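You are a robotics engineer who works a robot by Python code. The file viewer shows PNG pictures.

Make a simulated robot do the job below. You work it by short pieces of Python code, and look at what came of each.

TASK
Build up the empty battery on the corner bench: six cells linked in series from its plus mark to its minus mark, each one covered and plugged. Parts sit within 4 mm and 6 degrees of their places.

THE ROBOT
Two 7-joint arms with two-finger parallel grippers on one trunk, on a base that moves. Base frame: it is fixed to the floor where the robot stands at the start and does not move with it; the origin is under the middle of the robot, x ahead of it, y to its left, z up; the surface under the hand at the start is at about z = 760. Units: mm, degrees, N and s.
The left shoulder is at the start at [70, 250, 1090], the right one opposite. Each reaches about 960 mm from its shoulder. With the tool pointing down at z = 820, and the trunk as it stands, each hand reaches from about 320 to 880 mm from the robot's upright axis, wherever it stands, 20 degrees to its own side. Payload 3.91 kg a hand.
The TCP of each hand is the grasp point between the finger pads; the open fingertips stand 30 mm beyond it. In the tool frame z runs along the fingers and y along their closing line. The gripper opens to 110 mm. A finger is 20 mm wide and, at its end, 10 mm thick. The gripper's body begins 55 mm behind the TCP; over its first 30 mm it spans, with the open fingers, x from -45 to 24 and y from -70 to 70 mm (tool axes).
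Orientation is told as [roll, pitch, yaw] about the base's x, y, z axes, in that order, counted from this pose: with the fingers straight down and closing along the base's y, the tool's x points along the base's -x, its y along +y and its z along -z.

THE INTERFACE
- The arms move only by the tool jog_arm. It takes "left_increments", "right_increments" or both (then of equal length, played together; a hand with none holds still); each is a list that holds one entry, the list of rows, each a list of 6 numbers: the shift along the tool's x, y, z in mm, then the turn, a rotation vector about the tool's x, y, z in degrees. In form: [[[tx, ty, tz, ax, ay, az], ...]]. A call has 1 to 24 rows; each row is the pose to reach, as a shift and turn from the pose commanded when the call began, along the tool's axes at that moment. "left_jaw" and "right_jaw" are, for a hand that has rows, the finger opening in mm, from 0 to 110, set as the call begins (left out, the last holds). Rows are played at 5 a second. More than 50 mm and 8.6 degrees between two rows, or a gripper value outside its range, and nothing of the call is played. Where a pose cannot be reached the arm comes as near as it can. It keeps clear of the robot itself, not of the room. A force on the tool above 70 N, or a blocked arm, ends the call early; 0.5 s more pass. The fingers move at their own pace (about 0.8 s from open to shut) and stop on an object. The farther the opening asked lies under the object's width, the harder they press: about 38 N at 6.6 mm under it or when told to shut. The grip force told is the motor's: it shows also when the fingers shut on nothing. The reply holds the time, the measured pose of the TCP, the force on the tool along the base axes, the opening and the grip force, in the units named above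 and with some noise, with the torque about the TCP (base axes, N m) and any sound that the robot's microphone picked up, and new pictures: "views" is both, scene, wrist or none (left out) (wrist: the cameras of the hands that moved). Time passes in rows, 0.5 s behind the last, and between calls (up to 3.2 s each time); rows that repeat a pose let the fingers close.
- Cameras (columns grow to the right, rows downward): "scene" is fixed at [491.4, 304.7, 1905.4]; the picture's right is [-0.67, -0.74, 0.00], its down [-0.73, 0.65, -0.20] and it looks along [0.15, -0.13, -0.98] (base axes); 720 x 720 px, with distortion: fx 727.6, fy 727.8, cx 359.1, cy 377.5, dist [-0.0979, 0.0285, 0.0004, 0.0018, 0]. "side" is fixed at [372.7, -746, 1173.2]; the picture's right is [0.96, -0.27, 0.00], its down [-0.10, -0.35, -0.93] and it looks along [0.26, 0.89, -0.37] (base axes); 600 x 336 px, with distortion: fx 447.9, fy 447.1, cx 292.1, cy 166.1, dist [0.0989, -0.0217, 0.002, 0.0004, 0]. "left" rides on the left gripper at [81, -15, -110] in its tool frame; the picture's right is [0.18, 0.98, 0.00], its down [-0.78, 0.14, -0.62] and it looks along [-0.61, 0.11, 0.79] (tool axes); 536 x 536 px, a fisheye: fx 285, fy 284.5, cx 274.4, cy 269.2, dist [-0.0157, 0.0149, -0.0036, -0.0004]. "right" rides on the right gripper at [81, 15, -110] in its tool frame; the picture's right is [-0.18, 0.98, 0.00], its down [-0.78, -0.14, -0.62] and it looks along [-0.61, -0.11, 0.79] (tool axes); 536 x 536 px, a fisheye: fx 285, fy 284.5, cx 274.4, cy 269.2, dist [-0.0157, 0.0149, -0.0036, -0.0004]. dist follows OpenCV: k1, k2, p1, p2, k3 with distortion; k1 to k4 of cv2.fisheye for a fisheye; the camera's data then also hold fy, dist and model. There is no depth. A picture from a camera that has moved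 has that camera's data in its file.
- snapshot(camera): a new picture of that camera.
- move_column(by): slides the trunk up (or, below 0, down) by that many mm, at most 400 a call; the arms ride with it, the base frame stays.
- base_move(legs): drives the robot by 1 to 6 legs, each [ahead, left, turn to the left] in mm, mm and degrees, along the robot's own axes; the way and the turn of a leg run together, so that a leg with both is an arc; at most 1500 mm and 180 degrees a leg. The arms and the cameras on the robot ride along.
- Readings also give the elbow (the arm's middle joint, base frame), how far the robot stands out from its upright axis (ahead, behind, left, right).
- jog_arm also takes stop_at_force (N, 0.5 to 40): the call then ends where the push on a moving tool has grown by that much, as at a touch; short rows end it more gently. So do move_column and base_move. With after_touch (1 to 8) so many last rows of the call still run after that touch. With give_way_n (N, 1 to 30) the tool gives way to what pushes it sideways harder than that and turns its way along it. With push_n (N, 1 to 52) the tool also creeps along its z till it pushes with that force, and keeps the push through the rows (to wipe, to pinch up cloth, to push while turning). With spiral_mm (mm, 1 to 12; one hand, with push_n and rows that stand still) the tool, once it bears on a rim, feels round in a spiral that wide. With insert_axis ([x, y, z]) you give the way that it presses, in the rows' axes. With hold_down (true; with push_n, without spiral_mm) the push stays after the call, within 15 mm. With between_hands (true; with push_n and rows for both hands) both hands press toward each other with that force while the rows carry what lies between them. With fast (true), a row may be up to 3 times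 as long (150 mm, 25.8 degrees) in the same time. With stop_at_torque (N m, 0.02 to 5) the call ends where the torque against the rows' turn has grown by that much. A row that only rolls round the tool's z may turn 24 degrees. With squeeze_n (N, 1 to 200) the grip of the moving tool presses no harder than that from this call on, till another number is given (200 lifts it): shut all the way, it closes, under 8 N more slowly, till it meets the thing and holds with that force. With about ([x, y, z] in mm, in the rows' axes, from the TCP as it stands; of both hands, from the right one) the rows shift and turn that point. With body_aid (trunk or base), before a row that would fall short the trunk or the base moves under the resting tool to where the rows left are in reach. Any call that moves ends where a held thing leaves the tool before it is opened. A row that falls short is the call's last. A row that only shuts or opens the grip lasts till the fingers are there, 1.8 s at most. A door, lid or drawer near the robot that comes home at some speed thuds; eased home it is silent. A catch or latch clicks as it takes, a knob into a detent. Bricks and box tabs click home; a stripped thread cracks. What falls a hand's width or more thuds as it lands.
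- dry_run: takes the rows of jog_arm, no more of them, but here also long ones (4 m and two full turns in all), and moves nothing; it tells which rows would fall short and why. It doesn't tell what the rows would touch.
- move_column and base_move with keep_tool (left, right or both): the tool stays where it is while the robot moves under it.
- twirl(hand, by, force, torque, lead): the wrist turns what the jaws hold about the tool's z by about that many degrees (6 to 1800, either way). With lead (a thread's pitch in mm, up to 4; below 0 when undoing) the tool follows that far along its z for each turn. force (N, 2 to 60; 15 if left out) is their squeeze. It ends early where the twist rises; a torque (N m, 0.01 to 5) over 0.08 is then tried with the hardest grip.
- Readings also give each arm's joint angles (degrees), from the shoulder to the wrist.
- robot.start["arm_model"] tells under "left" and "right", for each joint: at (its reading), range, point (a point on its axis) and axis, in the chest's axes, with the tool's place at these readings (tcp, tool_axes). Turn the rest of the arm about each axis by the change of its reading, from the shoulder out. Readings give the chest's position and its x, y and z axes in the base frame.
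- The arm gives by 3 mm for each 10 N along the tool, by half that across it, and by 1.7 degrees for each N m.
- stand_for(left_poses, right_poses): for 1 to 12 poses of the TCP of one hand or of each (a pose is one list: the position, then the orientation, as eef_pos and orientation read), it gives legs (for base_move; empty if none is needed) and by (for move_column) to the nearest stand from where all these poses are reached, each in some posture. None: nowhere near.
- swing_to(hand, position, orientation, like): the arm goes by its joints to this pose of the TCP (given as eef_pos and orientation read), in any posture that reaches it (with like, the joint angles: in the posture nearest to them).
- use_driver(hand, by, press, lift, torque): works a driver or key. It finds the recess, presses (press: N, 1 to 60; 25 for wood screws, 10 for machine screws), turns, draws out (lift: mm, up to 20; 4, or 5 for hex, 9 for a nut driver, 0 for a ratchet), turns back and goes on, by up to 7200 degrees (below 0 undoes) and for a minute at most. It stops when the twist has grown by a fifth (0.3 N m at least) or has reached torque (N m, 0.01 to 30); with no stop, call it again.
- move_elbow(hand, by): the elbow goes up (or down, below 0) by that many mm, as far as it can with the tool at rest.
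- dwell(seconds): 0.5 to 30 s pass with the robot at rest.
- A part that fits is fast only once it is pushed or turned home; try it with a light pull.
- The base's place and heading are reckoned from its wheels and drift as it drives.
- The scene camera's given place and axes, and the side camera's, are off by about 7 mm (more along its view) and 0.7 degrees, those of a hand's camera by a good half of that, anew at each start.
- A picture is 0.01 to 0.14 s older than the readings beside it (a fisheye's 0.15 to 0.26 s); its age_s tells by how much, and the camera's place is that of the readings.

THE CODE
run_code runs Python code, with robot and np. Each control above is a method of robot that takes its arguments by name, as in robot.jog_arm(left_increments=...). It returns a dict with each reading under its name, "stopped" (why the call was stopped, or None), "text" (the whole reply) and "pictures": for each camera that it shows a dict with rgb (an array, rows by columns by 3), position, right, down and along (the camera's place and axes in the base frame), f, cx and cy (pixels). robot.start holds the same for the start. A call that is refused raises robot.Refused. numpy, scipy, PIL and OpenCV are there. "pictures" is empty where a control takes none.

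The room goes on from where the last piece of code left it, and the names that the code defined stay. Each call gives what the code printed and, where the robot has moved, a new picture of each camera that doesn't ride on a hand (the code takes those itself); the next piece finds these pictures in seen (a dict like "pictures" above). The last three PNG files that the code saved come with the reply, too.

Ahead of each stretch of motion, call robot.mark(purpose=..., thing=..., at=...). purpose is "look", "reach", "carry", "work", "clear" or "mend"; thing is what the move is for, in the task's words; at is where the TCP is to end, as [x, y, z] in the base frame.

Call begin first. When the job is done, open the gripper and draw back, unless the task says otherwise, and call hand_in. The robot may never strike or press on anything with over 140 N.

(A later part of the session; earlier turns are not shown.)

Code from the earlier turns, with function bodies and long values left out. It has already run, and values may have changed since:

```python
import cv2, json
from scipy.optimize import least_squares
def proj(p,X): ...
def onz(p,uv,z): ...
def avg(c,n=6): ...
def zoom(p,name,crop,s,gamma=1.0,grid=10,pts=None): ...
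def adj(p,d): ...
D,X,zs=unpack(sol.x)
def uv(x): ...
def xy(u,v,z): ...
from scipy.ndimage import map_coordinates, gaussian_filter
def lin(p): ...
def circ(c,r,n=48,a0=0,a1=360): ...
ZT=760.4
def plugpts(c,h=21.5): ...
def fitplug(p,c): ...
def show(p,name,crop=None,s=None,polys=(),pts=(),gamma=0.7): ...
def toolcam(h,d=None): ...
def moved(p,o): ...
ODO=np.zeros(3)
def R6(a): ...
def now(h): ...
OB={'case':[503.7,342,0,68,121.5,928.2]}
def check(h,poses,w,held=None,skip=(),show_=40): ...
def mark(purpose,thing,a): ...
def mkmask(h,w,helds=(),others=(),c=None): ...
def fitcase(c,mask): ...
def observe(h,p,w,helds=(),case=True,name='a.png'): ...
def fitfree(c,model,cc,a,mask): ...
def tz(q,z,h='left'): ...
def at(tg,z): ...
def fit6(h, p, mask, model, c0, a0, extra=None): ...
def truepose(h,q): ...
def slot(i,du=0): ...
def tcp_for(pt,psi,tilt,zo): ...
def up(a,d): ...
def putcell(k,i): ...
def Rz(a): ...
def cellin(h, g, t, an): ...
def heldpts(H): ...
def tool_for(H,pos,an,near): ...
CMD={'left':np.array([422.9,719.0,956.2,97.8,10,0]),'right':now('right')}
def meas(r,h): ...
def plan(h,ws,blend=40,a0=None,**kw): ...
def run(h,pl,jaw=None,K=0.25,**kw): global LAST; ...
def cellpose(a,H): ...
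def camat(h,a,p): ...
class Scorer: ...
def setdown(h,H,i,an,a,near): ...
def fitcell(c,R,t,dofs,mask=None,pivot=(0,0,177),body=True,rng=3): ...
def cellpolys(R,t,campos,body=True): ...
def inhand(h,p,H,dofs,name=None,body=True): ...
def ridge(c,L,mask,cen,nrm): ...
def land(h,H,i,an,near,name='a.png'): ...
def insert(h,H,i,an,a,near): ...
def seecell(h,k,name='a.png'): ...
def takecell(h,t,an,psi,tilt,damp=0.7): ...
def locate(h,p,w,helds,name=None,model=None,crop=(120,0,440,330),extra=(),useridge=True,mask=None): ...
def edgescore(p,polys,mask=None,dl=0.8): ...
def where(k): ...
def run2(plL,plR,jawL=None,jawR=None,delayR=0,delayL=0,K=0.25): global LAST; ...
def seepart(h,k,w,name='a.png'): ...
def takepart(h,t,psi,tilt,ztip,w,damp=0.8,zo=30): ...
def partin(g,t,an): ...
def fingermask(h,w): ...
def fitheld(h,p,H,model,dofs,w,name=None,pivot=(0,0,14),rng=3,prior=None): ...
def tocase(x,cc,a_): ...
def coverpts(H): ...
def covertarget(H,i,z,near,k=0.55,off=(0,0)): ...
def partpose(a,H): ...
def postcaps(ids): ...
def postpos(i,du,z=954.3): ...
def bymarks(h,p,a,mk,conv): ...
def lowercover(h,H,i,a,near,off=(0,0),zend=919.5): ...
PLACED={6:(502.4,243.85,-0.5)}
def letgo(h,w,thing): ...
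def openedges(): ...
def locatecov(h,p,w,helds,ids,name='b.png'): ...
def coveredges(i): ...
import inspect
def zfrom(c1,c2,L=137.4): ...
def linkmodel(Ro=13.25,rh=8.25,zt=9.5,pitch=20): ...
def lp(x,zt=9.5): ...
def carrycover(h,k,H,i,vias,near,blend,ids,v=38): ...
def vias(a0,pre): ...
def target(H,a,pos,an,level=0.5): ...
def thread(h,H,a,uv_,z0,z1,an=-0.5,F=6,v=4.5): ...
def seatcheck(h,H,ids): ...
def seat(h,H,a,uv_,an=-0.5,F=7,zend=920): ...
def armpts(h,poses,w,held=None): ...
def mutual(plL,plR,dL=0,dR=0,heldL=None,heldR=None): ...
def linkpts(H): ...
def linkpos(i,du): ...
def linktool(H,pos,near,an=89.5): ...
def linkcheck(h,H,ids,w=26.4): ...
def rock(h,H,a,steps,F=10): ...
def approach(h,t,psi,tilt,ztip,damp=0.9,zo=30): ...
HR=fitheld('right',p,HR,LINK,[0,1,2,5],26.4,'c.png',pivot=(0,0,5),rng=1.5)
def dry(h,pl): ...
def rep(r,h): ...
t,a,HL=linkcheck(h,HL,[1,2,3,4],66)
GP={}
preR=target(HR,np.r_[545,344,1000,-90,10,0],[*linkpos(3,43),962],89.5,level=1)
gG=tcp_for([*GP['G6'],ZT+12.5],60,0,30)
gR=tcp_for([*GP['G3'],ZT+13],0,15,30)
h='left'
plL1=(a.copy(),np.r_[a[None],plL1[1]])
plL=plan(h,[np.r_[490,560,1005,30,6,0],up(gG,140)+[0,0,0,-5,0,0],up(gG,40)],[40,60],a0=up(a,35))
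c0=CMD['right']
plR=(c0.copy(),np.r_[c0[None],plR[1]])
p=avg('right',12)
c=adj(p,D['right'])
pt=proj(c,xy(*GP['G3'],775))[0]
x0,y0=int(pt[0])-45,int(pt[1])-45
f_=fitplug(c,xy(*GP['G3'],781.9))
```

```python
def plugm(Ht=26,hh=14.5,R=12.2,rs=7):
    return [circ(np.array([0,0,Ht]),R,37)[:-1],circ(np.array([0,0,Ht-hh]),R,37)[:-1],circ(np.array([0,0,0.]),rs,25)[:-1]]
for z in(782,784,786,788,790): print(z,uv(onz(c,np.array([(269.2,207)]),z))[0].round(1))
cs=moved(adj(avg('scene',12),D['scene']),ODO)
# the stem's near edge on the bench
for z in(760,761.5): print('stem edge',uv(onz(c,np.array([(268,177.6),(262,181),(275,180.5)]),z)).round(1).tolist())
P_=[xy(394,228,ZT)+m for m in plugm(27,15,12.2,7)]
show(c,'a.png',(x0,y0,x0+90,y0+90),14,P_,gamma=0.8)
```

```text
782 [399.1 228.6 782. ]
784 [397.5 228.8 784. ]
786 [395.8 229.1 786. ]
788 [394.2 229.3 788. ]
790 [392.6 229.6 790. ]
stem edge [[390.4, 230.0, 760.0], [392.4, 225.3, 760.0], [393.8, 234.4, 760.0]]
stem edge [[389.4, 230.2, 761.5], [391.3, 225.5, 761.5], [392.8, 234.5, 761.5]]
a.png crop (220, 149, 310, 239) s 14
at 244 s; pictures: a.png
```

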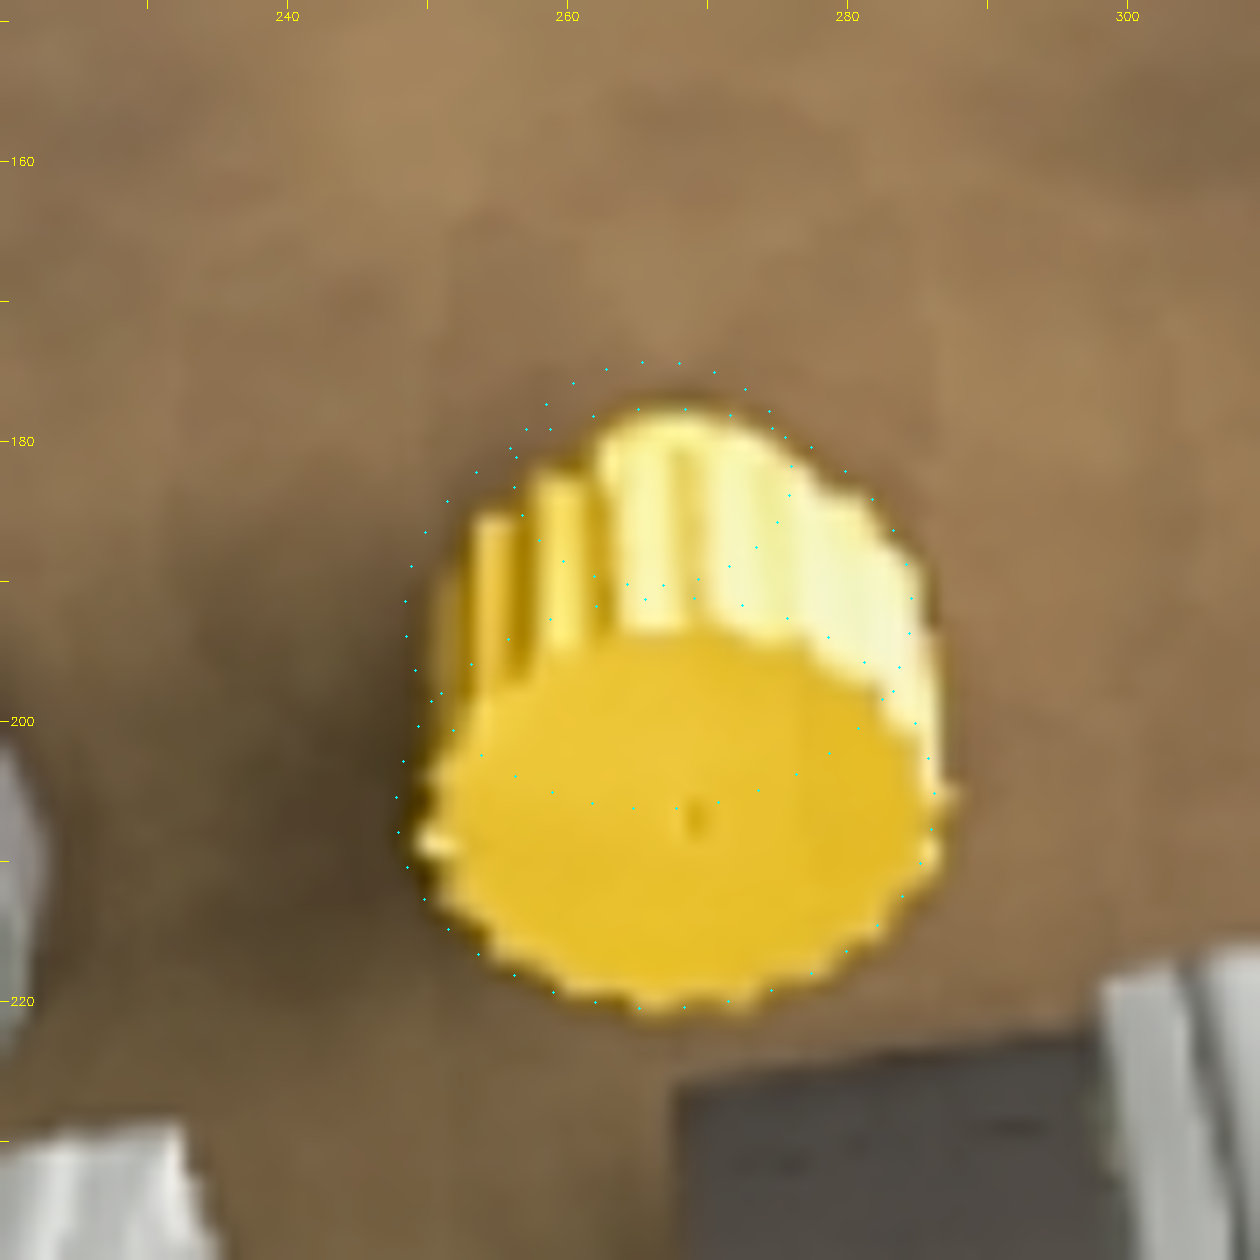

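```python
PH=25.7; PLUG=plugm(PH,14,11.8,5.3)
def finddot(p,pt,rad=9):
    g=lin(p)[...,1].astype(np.float32); d=gaussian_filter(g,0.8)-gaussian_filter(g,2.2); flat=gaussian_filter(np.abs(d),3)
    x0,y0=int(round(pt[0])),int(round(pt[1])); best=None
    rgb=p['rgb'].astype(float); yel=(np.minimum(rgb[...,0],rgb[...,1])-rgb[...,2]>25)&(rgb[...,0]>95); ok=cv2.erode(cv2.morphologyEx(yel.astype(np.uint8),cv2.MORPH_CLOSE,np.ones((3,3),np.uint8)),cv2.getStructuringElement(cv2.MORPH_ELLIPSE,(13,13)))
    for y in range(y0-rad,y0+rad+1):
        for x in range(x0-rad,x0+rad+1):
            ring=max(-d[y+j,x+i] for i,j in((3,0),(-3,0),(0,3),(0,-3),(2,2),(-2,2),(2,-2),(-2,-2)))
            s=-d[y,x]-max(ring,0)
            if ok[y,x] and (best is None or s>best[0]): best=(s,x,y)
    s,x,y=best; w=np.maximum(-d[y-1:y+2,x-1:x+2],0); return np.array([x+(w.sum(0)@[-1,0,1])/w.sum(),y+(w.sum(1)@[-1,0,1])/w.sum()]),s
def seeplug(h,k,name='a.png',dz=0):
    p=avg(h,12); c=adj(p,D[h]); pt=proj(c,xy(*GP[k],ZT+PH+dz))[0]; dot,s=finddot(p,pt); t=uv(onz(c,dot[None],ZT+PH+dz))[0]
    print(k,'at',t.round(2).tolist(),'map',GP[k],'dot',dot.round(1),round(float(s),1),'now-cmd',(now(h)-CMD[h]).round(1).tolist())
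    x0,y0=int(dot[0])-40,int(dot[1])-45; show(c,name,(x0,y0,x0+80,y0+80),10,[xy(t[0],t[1],ZT+dz)+m for m in PLUG]+[xy(*t)[None]],gamma=0.8); return t
def plugapproach(h,t,psi,tilt,ztip=15.5):
    zc=(ztip+PH)/2; return approach(h,t,psi,tilt,zc,zo=30-(zc-ztip)/np.cos(np.radians(tilt)))
tG3=seeplug('right','G3','b.png')
gR,plR=plugapproach('right',tG3,0,15); print(gR); b=check('right',plR[1],37)
h='left'; gG=tcp_for([*GP['G6'],ZT+15.5],60,0,30)
plL=plan(h,[np.r_[490,560,1005,30,6,0],up(gG,140)+[0,0,0,-5,0,0],up(gG,35)],[40,60])
if np.abs(tG3[:2]-[395.7,229.1]).max()<1.5:
    mark('reach','plug',gG); r=run2(plL,plR,37,37)
    tG6=seeplug('left','G6')
```

```text
G3 at [395.79, 229.27, 786.1] map [393.6 227.3] dot [269.5 207. ] 9.7 now-cmd [1.6, 0.1, 0.3, -0.1, -0.2, -0.0]
b.png crop (229, 161, 309, 241) s 10
[389.4 229.3 804.9   0.   15.    0. ]
right 6 rows; ik err 0.0 q end [  69.  -11. -109.   96. -126.   84.  -66.] j4 96..99 j6 max 87 j7 -66..-65 elbow [ 459. -112. 1070.]
  near: {'fing/table': 13, 'body/case': 19, 'fing/case': 31, 'body/lk45': 31, 'body/Ap': 34, 'body/Cp': 38}
left t 247.1 | at [439.9, 671.9, 841.6, 59.6, -0.2, -0.0] | F [-0.1 -0.3 -0.5] open 37.2 grip 0.2 elbow [ 110.  698. 1209.] q [57, 91, -85, 98, -94, 62, -112]
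    miss [1.4, 1.2, 0.8, -0.4, -0.2, -0.0]
right t 247.1 | at [388.6, 228.2, 805.1, -0.1, 15.1, 0.2] | F [-1.1  0.6 -0.2] open 36.6 grip 0.0 elbow [ 459. -111. 1072.] q [70, -11, -109, 97, -126, 84, -65]
    miss [1.2, -0.9, -0.2, -0.0, 0.1, 0.1]
G6 at [439.5, 668.86, 786.1] map [438.6 670.3] dot [274.1 207. ] 29.0 now-cmd [0.9, 1.3, 0.5, -0.3, -0.1, -0.0]
a.png crop (234, 161, 314, 241) s 10
at 247 s; pictures: scene, side, b.png, a.png
```

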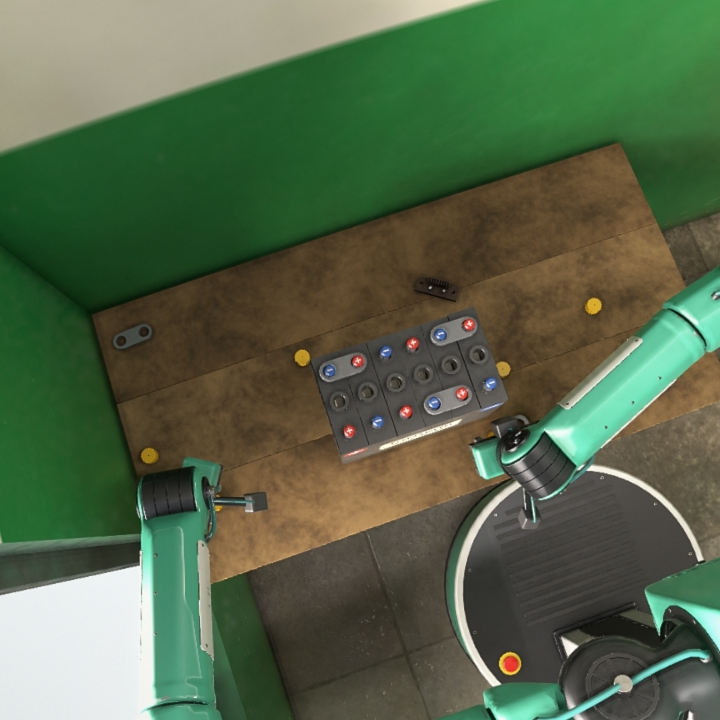

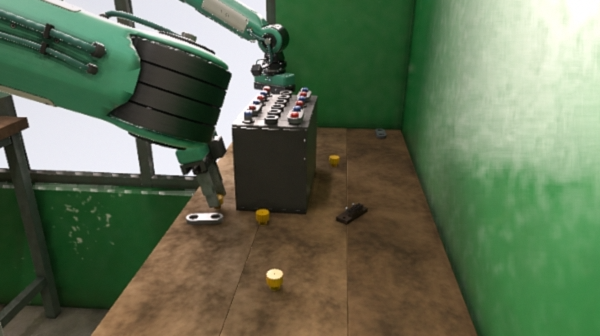

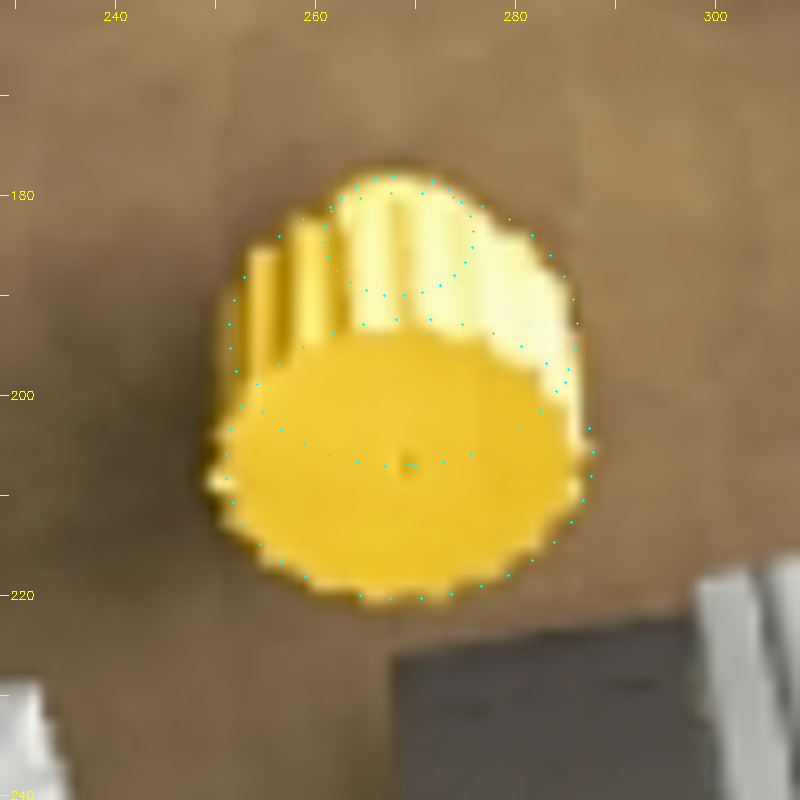

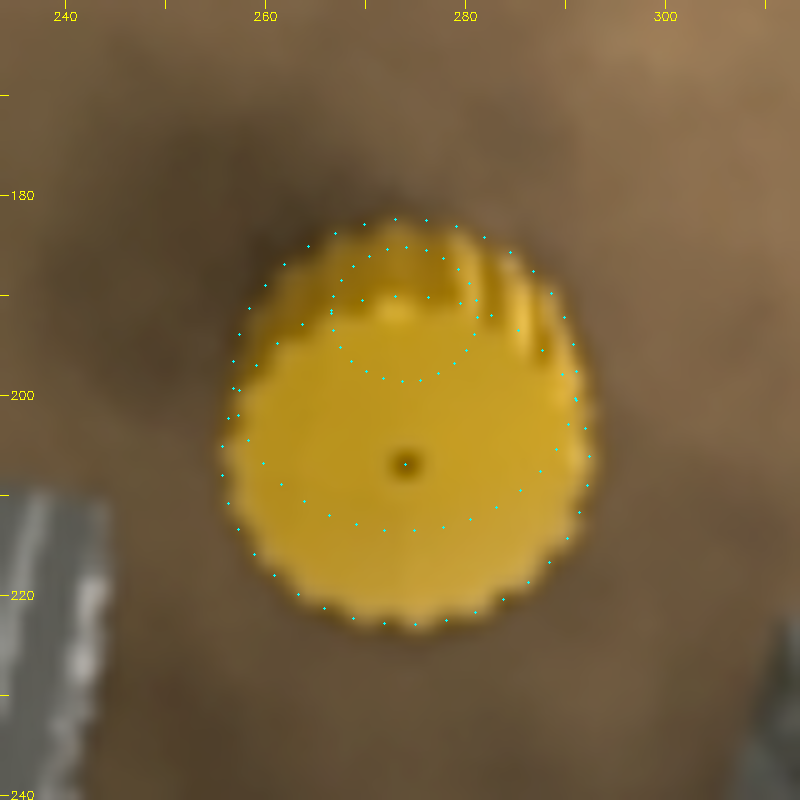

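```python
def plugin(h,name,dz=0):
    p=avg(h,12); a=np.mean([now(h) for i in range(6)],0); c=camat(h,a,p); dot,s=finddot(p,proj(toolcam(h),np.array([0,0,20.]))[0]); t=uv(onz(c,dot[None],ZT+PH+dz))[0]
    Rg=R6(a); H_=(Rg.T,(xy(t[0],t[1],ZT+dz)-xy(*a[:3]))@Rg); print(h,'plug origin in tool',H_[1].round(2).tolist(),'dot',dot.round(1),round(float(s),1))
    x0,y0=int(dot[0])-40,int(dot[1])-48; show(c,name,(x0,y0,x0+80,y0+80),10,[xy(t[0],t[1],ZT+dz)+m for m in PLUG]+[xy(*t)[None]],gamma=0.8); return H_,dot
gG,plL=plugapproach('left',tG6,60,0,16.5); print(gG)
r=run2(plL,(CMD['right'].copy(),CMD['right'][None].copy()),37,0)
HPR,dotR=plugin('right','b.png')
```

```text
[439.5 668.9 806.9  60.    0.    0. ]
left t 248.3 | at [437.6, 668.0, 808.4, 60.1, 0.3, -0.2] | F [-0.4  0.1 -0.1] open 37.2 grip 0.0 elbow [ 125.  697. 1201.] q [54, 89, -87, 97, -96, 58, -110]
    miss [-0.8, -0.7, 1.8, -0.2, 0.2, -0.1]
right t 248.3 | at [388.2, 228.4, 805.2, -0.1, 15.0, 0.2] | F [-0.  -0.2  0. ] open 21.7 grip 38.4 elbow [ 459. -111. 1072.] q [70, -11, -109, 97, -126, 84, -65]
    miss [0.5, -0.4, -0.1, -0.0, 0.1, 0.1]
right plug origin in tool [6.73, 0.08, 44.59] dot [267.1 247.1] 28.0
b.png crop (227, 199, 307, 279) s 10
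at 248 s; pictures: scene, side, b.png
```

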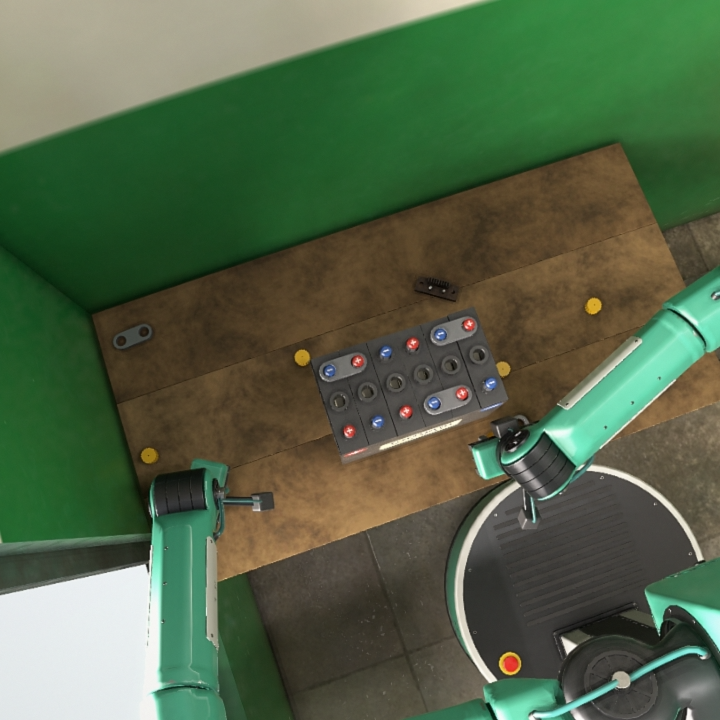

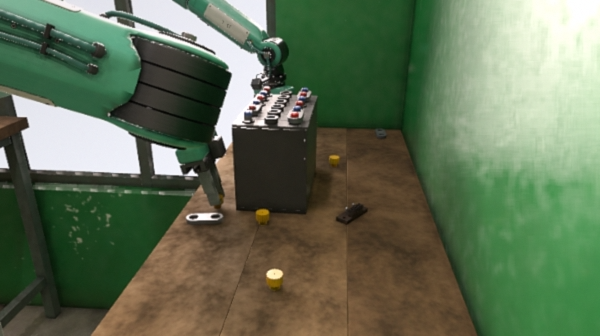

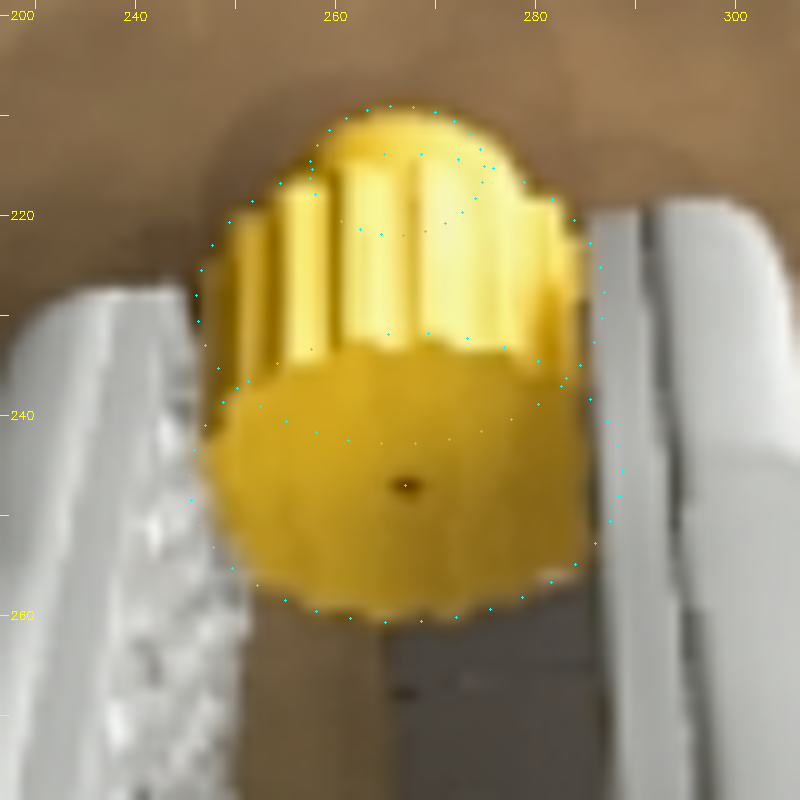

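```python
def plugheld(H): return [H[1]+np.concatenate(plugm(PH,14,12.5,7))@H[0].T]
def plugtool(H,pos,psi):
    # tool pose with the plug upright and its foot at pos
    z=H[0][:,2]; f=lambda x:(R6(np.r_[0,0,0,psi,x])@z)[:2]; x=least_squares(f,[0,0]).x; a=np.r_[0,0,0,psi,x]; a[:3]=np.array(pos)-uv(R6(a)@H[1]); return a
PLUGGED=[]
def locateplug(h,H,w,name='b.png'):
    p=avg(h,10); ids=[1,2,3,4,5,6]; c=camat(h,CMD[h],p)
    mask=mkmask(h,w,plugheld(H),[xy(*PLACED[i][:2],931.3)+np.concatenate(plugm(PH,14,12.5,7)) for i in PLUGGED],c)
    edges=[e for i in PLACED for e in (coveredges(i) if i not in PLUGGED else coveredges(i)[:2])]
    a,q=locate(h,p,w,[],name,model=openedges(),extra=postcaps(ids)+postcaps(ids)+edges,mask=mask,useridge=False)
    dot,s=finddot(p,proj(toolcam(h),H[1]+H[0]@[0,0,PH])[0],5); print('dot',dot.round(1),'was',proj(toolcam(h),H[1]+H[0]@[0,0,PH])[0].round(1))
    print('plug foot at',(a[:3]+uv(R6(a)@H[1])).round(2).tolist(),'up',np.degrees(uv(R6(a)@H[0][:,2])[:2]).round(1)); return a,q
h='right'; c0=CMD[h]; preR=plugtool(HPR,[*PLACED[4][:2],950],55); print(preR)
plR=plan(h,[up(c0,40),up(c0,195)+[0,5,0,12,0,0],np.r_[440,275,1022,38,15,0],up(preR,24),preR],[20,40,30,18],v=40,ramp=3.5); b=check(h,plR[1],22,plugheld(HPR)[0],skip=('Bp',)); r_=dry(h,plR)
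if min(v for k,v in b.items() if k[1]!='table')>6 and 'every row' in r_['text']:
    mark('carry','plug',up(preR,-19)); r=run2((CMD['left'].copy(),CMD['left'][None].copy()),plR,0,None)
    HPL,dotL=plugin('left','a.png',1.0)
    if not r['stopped']: aR,q=locateplug(h,HPR,22); print(PLACED[4])
```

```text
[498.9 319.6 994.8  55.   15.    0.2]
right 15 rows; ik err 0.0 q end [  85.  -14.  -90.   81. -105.   79. -140.] j4 81..106 j6 max 93 j7 -140..-65 elbow [ 477.  -91. 1180.]
  near: {'held/table': 5, 'fing/Cp': 17, 'fing/Ep': 17, 'held/case': 17, 'fing/table': 18, 'body/case': 18, 'held/Cp': 19, 'fing/lk45': 20, 'held/Ep': 21, 'held/lk45': 24, 'held/Ap': 24, 'fing/lk56': 26, 'fing/case': 28, 'body/lk45': 31, 'fing/Ap': 31, 'held/lk56': 32, 'body/Ap': 33, 'body/Cp': 38}
dry: every row is in reach
left t 251.8 | at [437.2, 668.2, 808.3, 60.1, 0.2, -0.2] | F [ 0.8 -0.8  0.7] open 21.2 grip 37.9 elbow [ 124.  694. 1201.] q [54, 89, -87, 97, -96, 57, -110]
    miss [-1.0, -0.2, 1.3, -0.1, 0.1, -0.1]
right t 251.8 | at [499.2, 319.6, 995.9, 55.0, 14.8, 0.2] | F [-0.3  0.2 -0.8] open 21.7 grip 38.1 elbow [ 479.  -92. 1182.] q [85, -14, -90, 82, -105, 79, -139]
    miss [-0.1, 0.4, 0.9, -0.0, -0.2, -0.1]
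left plug origin in tool [-0.21, -0.42, 46.92] dot [274.9 239. ] 13.1
a.png crop (234, 190, 314, 270) s 10
true [499.67, 321.47, 992.49, 54.83, 14.98, 0.19] vs cmd [0.8, 1.8, -2.5, -0.2, 0.0, -0.0] scores [(-603, [0.8, 1.6, -2.9]), (-603, [0.8, 1.6, -2.9]), (-603, [0.8, 1.6, -2.9])]
b.png crop (120, 0, 440, 330) s 4
Traceback (most recent call last):
  File "code140", line 18, in <module>
    if not r['stopped']: aR,q=locateplug(h,HPR,22); print(PLACED[4])
                              ~~~~~~~~~~^^^^^^^^^^
  File "code140", line 11, in locateplug
    dot,s=finddot(p,proj(toolcam(h),H[1]+H[0]@[0,0,PH])[0],5); print('dot',dot.round(1),'was',proj(toolcam(h),H[1]+H[0]@[0,0,PH])[0].round(1))
          ~~~~~~~^^^^^^^^^^^^^^^^^^^^^^^^^^^^^^^^^^^^^^^^^^^^
  File "code138", line 11, in finddot
    s,x,y=best; w=np.maximum(-d[y-1:y+2,x-1:x+2],0); return np.array([x+(w.sum(0)@[-1,0,1])/w.sum(),y+(w.sum(1)@[-1,0,1])/w.sum()]),s
    ^^^^^
TypeError: cannot unpack non-iterable NoneType object
at 252 s; pictures: scene, side, a.png, b.png
```

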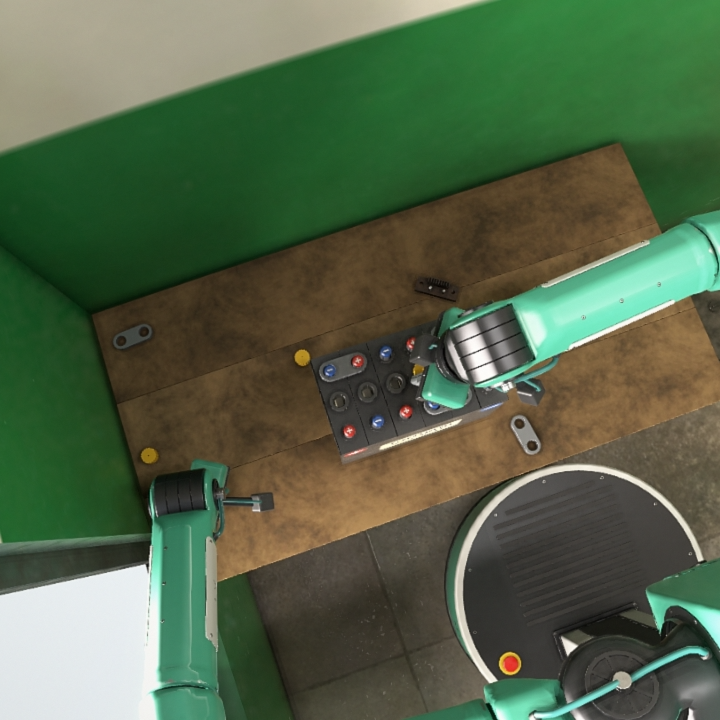

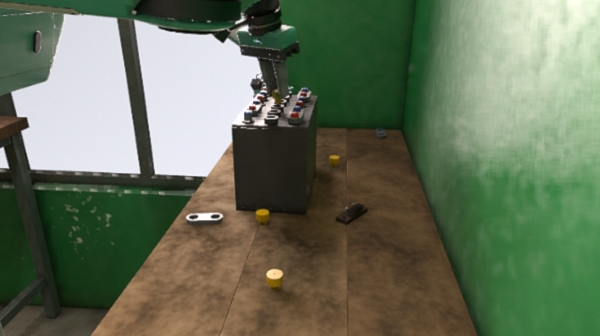

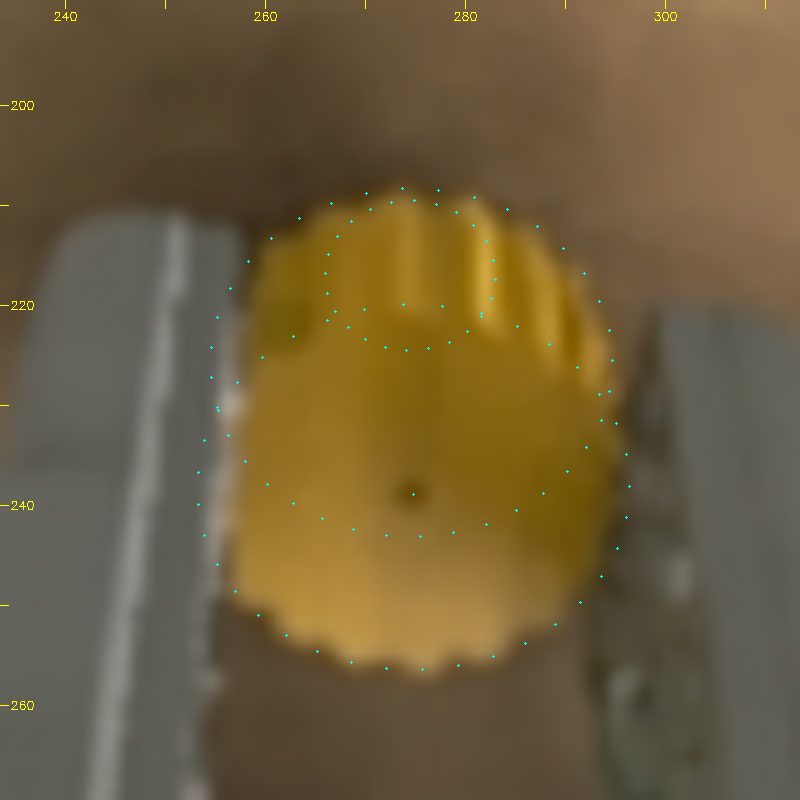

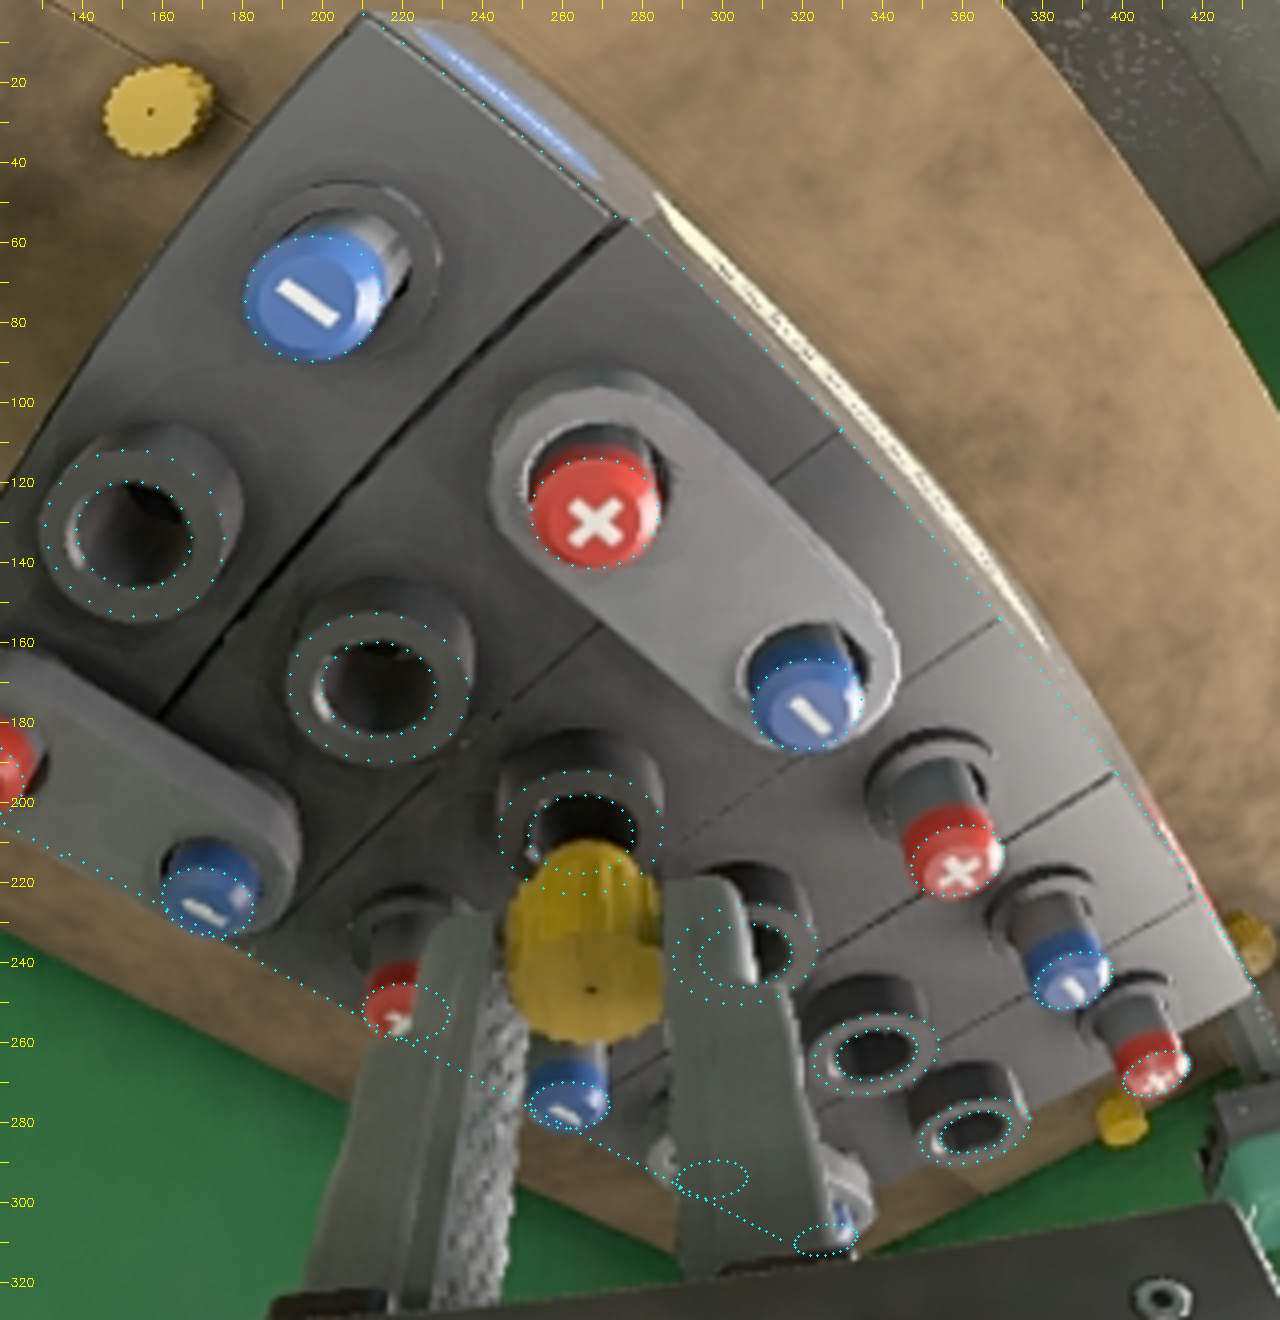

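```python
exec(inspect.getsource(finddot).replace("(rgb[...,0]>95)","(rgb[...,0]>55)").replace(">25)",">20)"))
aR,q=locateplug('right',HPR,22,None)
def plugdown(h,H,a,i,F=10,off=(0,0)):
    CMD[h]=a.copy(); foot=a[:3]+uv(R6(a)@H[1]); d=np.r_[np.array(PLACED[i][:2])+off-foot[:2],0,0,0,0]
    z0=max(min(foot[2]-0.5,946.5),944.5)
    P_=np.array([a+d+[0,0,z-foot[2],0,0,0] for z in(z0,943,939,935,931,926.5)])
    r=run(h,(a.copy(),P_),K=0,stop_at_force=F); CMD[h][2]=meas(r,h)[2]-2; return r
r=plugdown('right',HPR,aR,4)
aR,q=locateplug('right',HPR,22); show(q,'a.png',(225,195,310,280),12,[xy(*aR[:3])+(HPR[1]+m@HPR[0].T)@R6(aR).T for m in PLUG[:2]],gamma=.6)
zoom(avg('side',12),'c.png',(250,80,320,135),16,0.6,5)
```

```text
true [499.67, 321.46, 992.5, 54.83, 14.99, 0.18] vs cmd [0.8, 1.8, -2.5, -0.2, 0.0, -0.0] scores [(-603, [0.8, 1.6, -2.9]), (-603, [0.8, 1.6, -2.9]), (-603, [0.8, 1.6, -2.9])]
dot [267.1 247. ] was [267.1 247.1]
plug foot at [502.61, 325.54, 947.68] up [ 0.1 -0. ]
right t 253.7 | at [498.8, 317.7, 980.5, 54.9, 15.1, 0.3] | F [ 0.2 -1.2  0.5] open 21.7 grip 38.2 elbow [ 478.  -98. 1177.] q [84, -13, -92, 82, -106, 78, -139]
    ['heard: snap', "stopped in row 6 (right hand): the force on the tool changed by as much as was asked; the commanded pose now lies on the row's line, as far along as the tool got"]
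    miss [-0.4, -2.0, 8.4, 0.1, 0.1, 0.1]
true [498.64, 319.11, 977.6, 54.81, 15.11, 0.11] vs cmd [-0.3, -0.5, -0.1, -0.0, 0.1, -0.1] scores [(-528, [-0.1, 0.5, -1.1]), (-528, [-0.1, 0.5, -1.1]), (-528, [-0.1, 0.5, -1.1])]
b.png crop (120, 0, 440, 330) s 4
dot [267.1 247. ] was [267.1 247.1]
plug foot at [501.59, 323.3, 932.8] up [ 0.1 -0.2]
a.png crop (225, 195, 310, 280) s 12
at 254 s; pictures: scene, side, b.png, a.png, c.png
```

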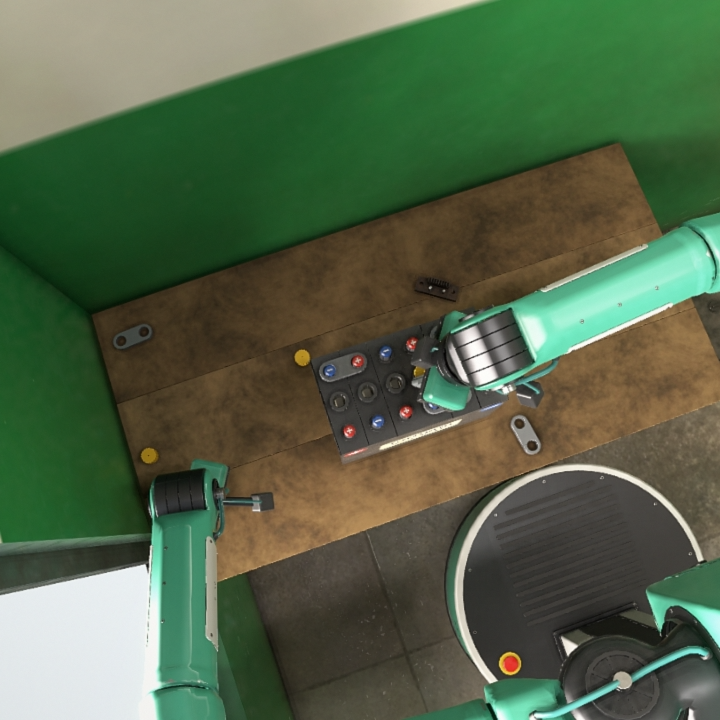

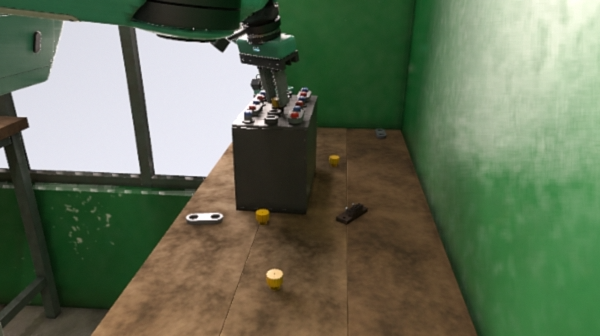

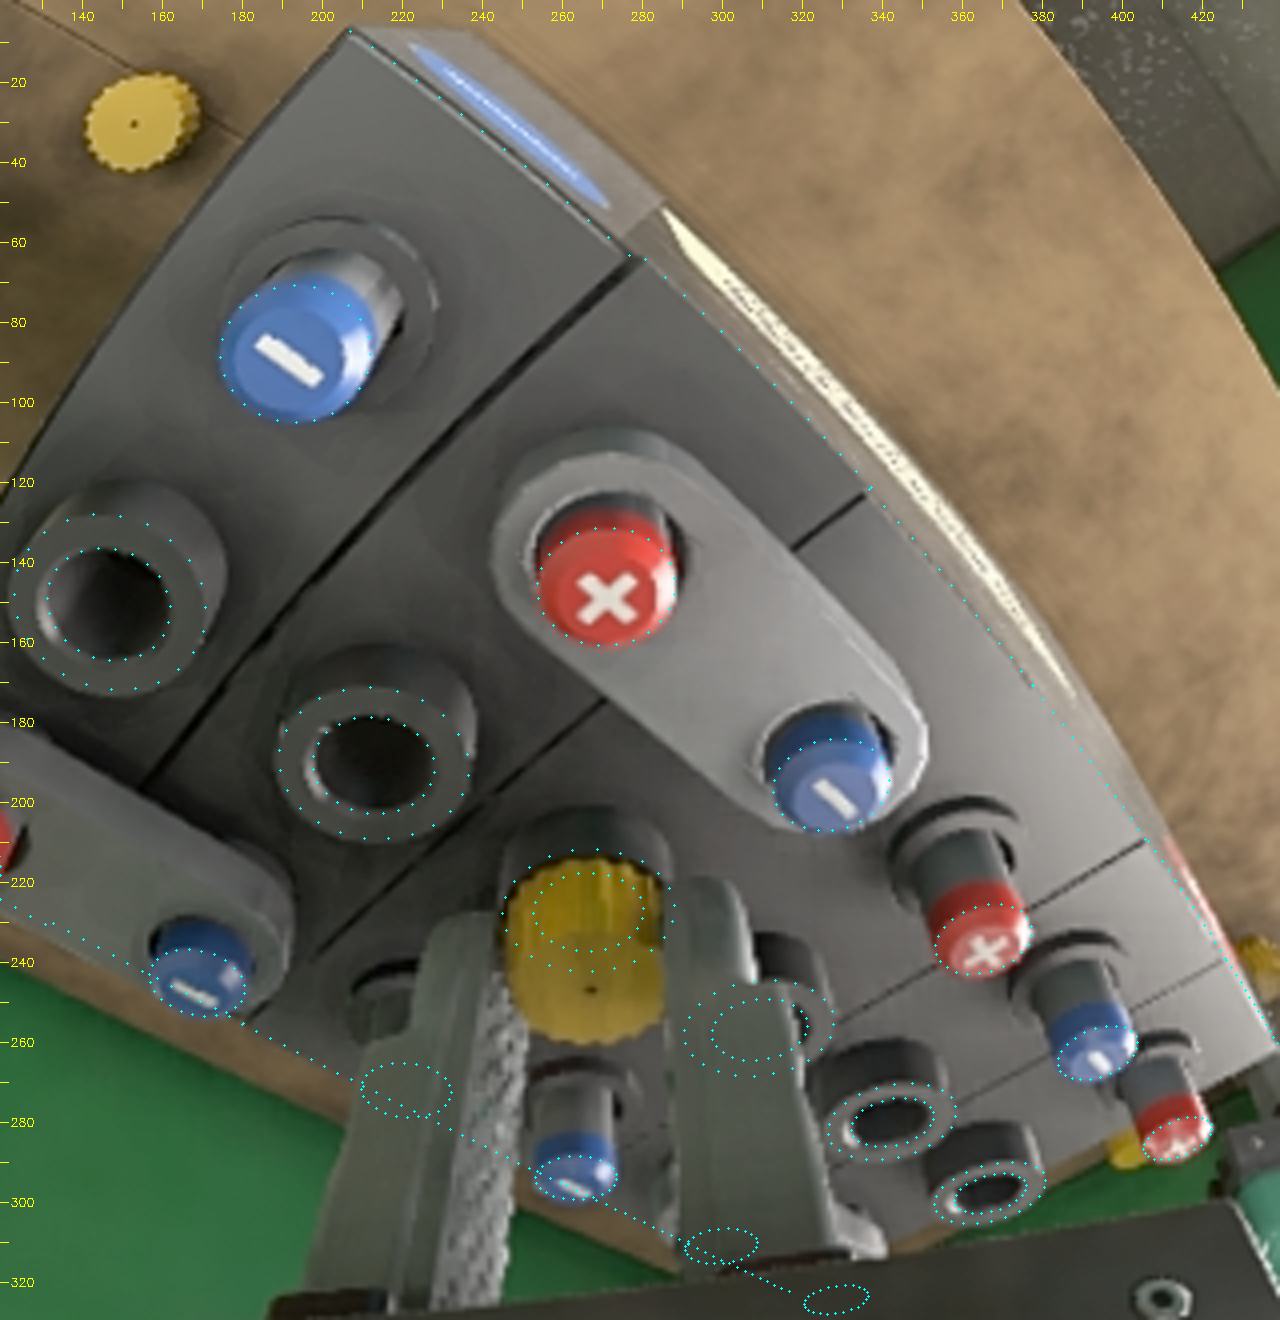

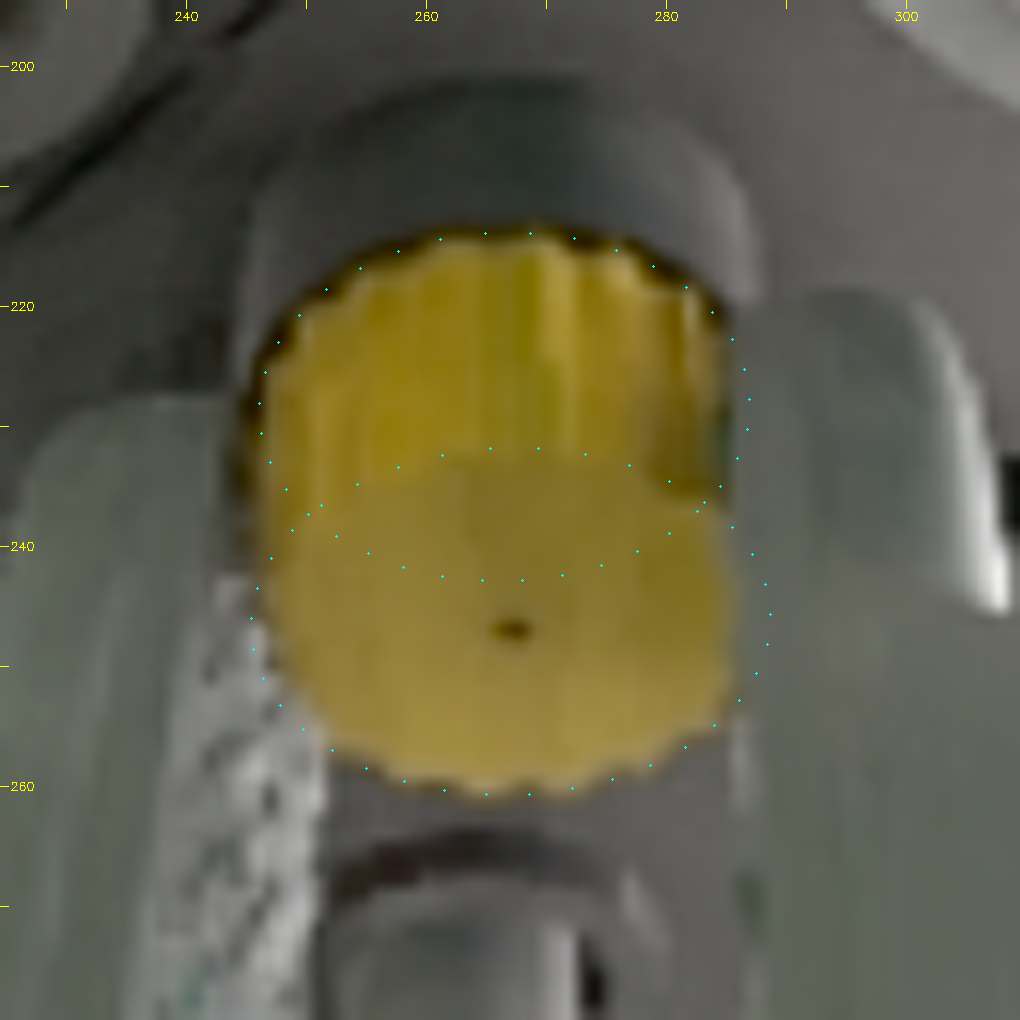

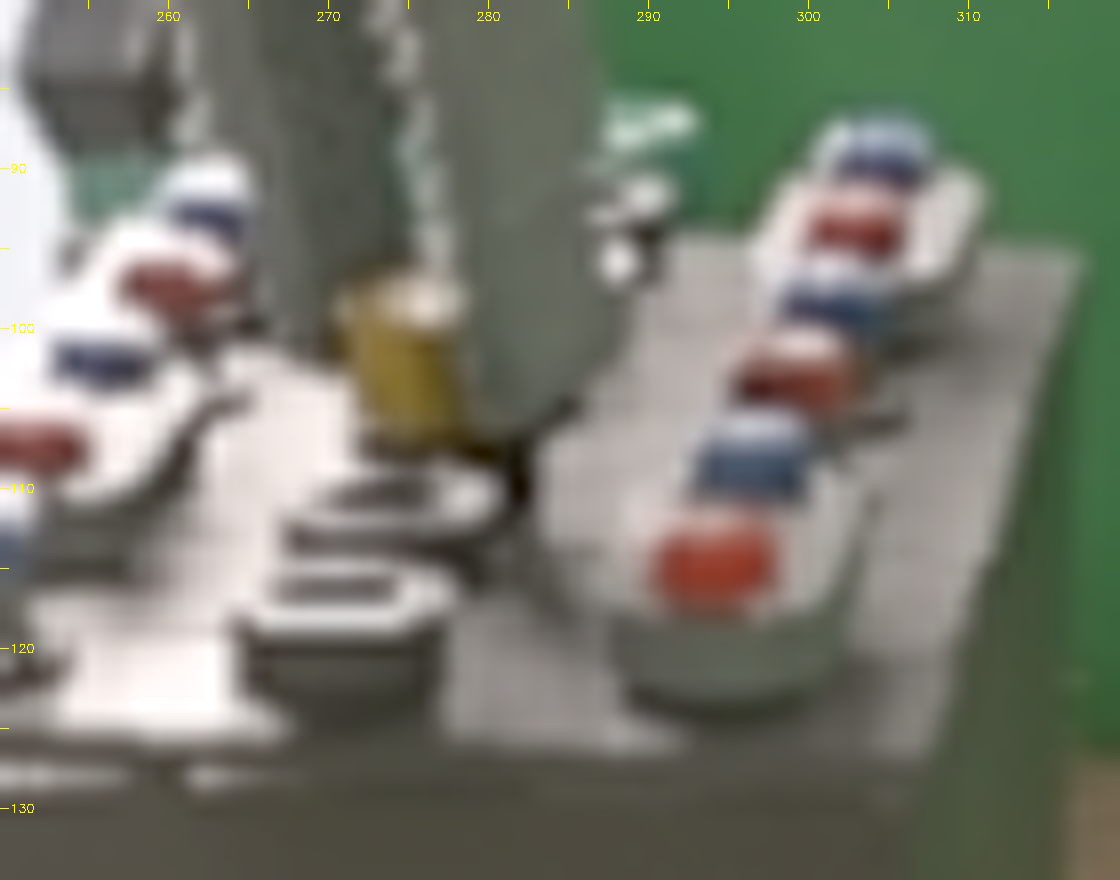

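```python
PLUGGED.append(4); OB['pl4']=[*PLACED[4][:2],0,12,12,958.5]
h='right'; CMD[h]=aR.copy(); GP['G2']=np.array([495.0,174.5]); zc=20.6
gR=tcp_for([*GP['G2'],ZT+zc],58,20,30-5.1/np.cos(np.radians(20))); print(gR)
pl=plan(h,[up(aR,35),up(gR,208)+[0,12,0,0,0,0],up(gR,35)],[20,35],a0=aR); plR=(aR.copy(),np.r_[aR[None],pl[1]]); check(h,np.r_[plR[1][2:],gR[None]],32,skip=('Bp',)); r_=dry(h,(plR[0],np.r_[plR[1],gR[None]]))
h='left'; c0=CMD[h]; preL=plugtool(HPL,[*PLACED[1][:2],950],90); print(preL)
plL=plan(h,[up(c0,40),up(c0,170)+[10,-30,0,8,0,0],np.r_[490,500,1022,84,0,0],up(preL,24),preL],[20,50,30,18],v=40,ramp=3.5); b=check(h,plL[1],22,plugheld(HPL)[0],skip=('Dp',))
mutual(plL,plR,0,0,plugheld(HPL)[0])
```

```text
[490.5 167.4 804.1  58.   20.    0. ]
right 11 rows; ik err 0.0 q end [  69.    9. -103.   99. -127.   62. -139.] j4 83..107 j6 max 79 j7 -139..-138 elbow [ 464. -248. 1070.]
  near: {'fing/table': 12, 'fing/case': 14, 'body/case': 16, 'fing/pl4': 21, 'fing/Cp': 24, 'fing/Ap': 25, 'body/Ap': 30, 'fing/lk45': 33, 'fing/Ep': 33, 'fing/lk56': 36}
dry: every row is in reach
[502.4 443.  996.9  90.    0.2  -0.2]
left 15 rows; ik err 0.0 q end [ 69.  75. -71. 118. -95.  92. -47.] j4 96..118 j6 max 94 j7 -111..-47 elbow [ 218.  679. 1177.]
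  near: {'held/table': 5, 'elbow/left': 12, 'held/case': 17, 'held/Fp': 20, 'fing/table': 22, 'fing/lk12': 23, 'held/lk12': 23, 'fing/Fp': 24, 'fing/case': 34}
between arms [214, 214, 214, 207, 203, 230, 258, 273, 262, 250, 242, 222, 202, 192, 190, 190]
at 254 s; pictures: scene, side
```

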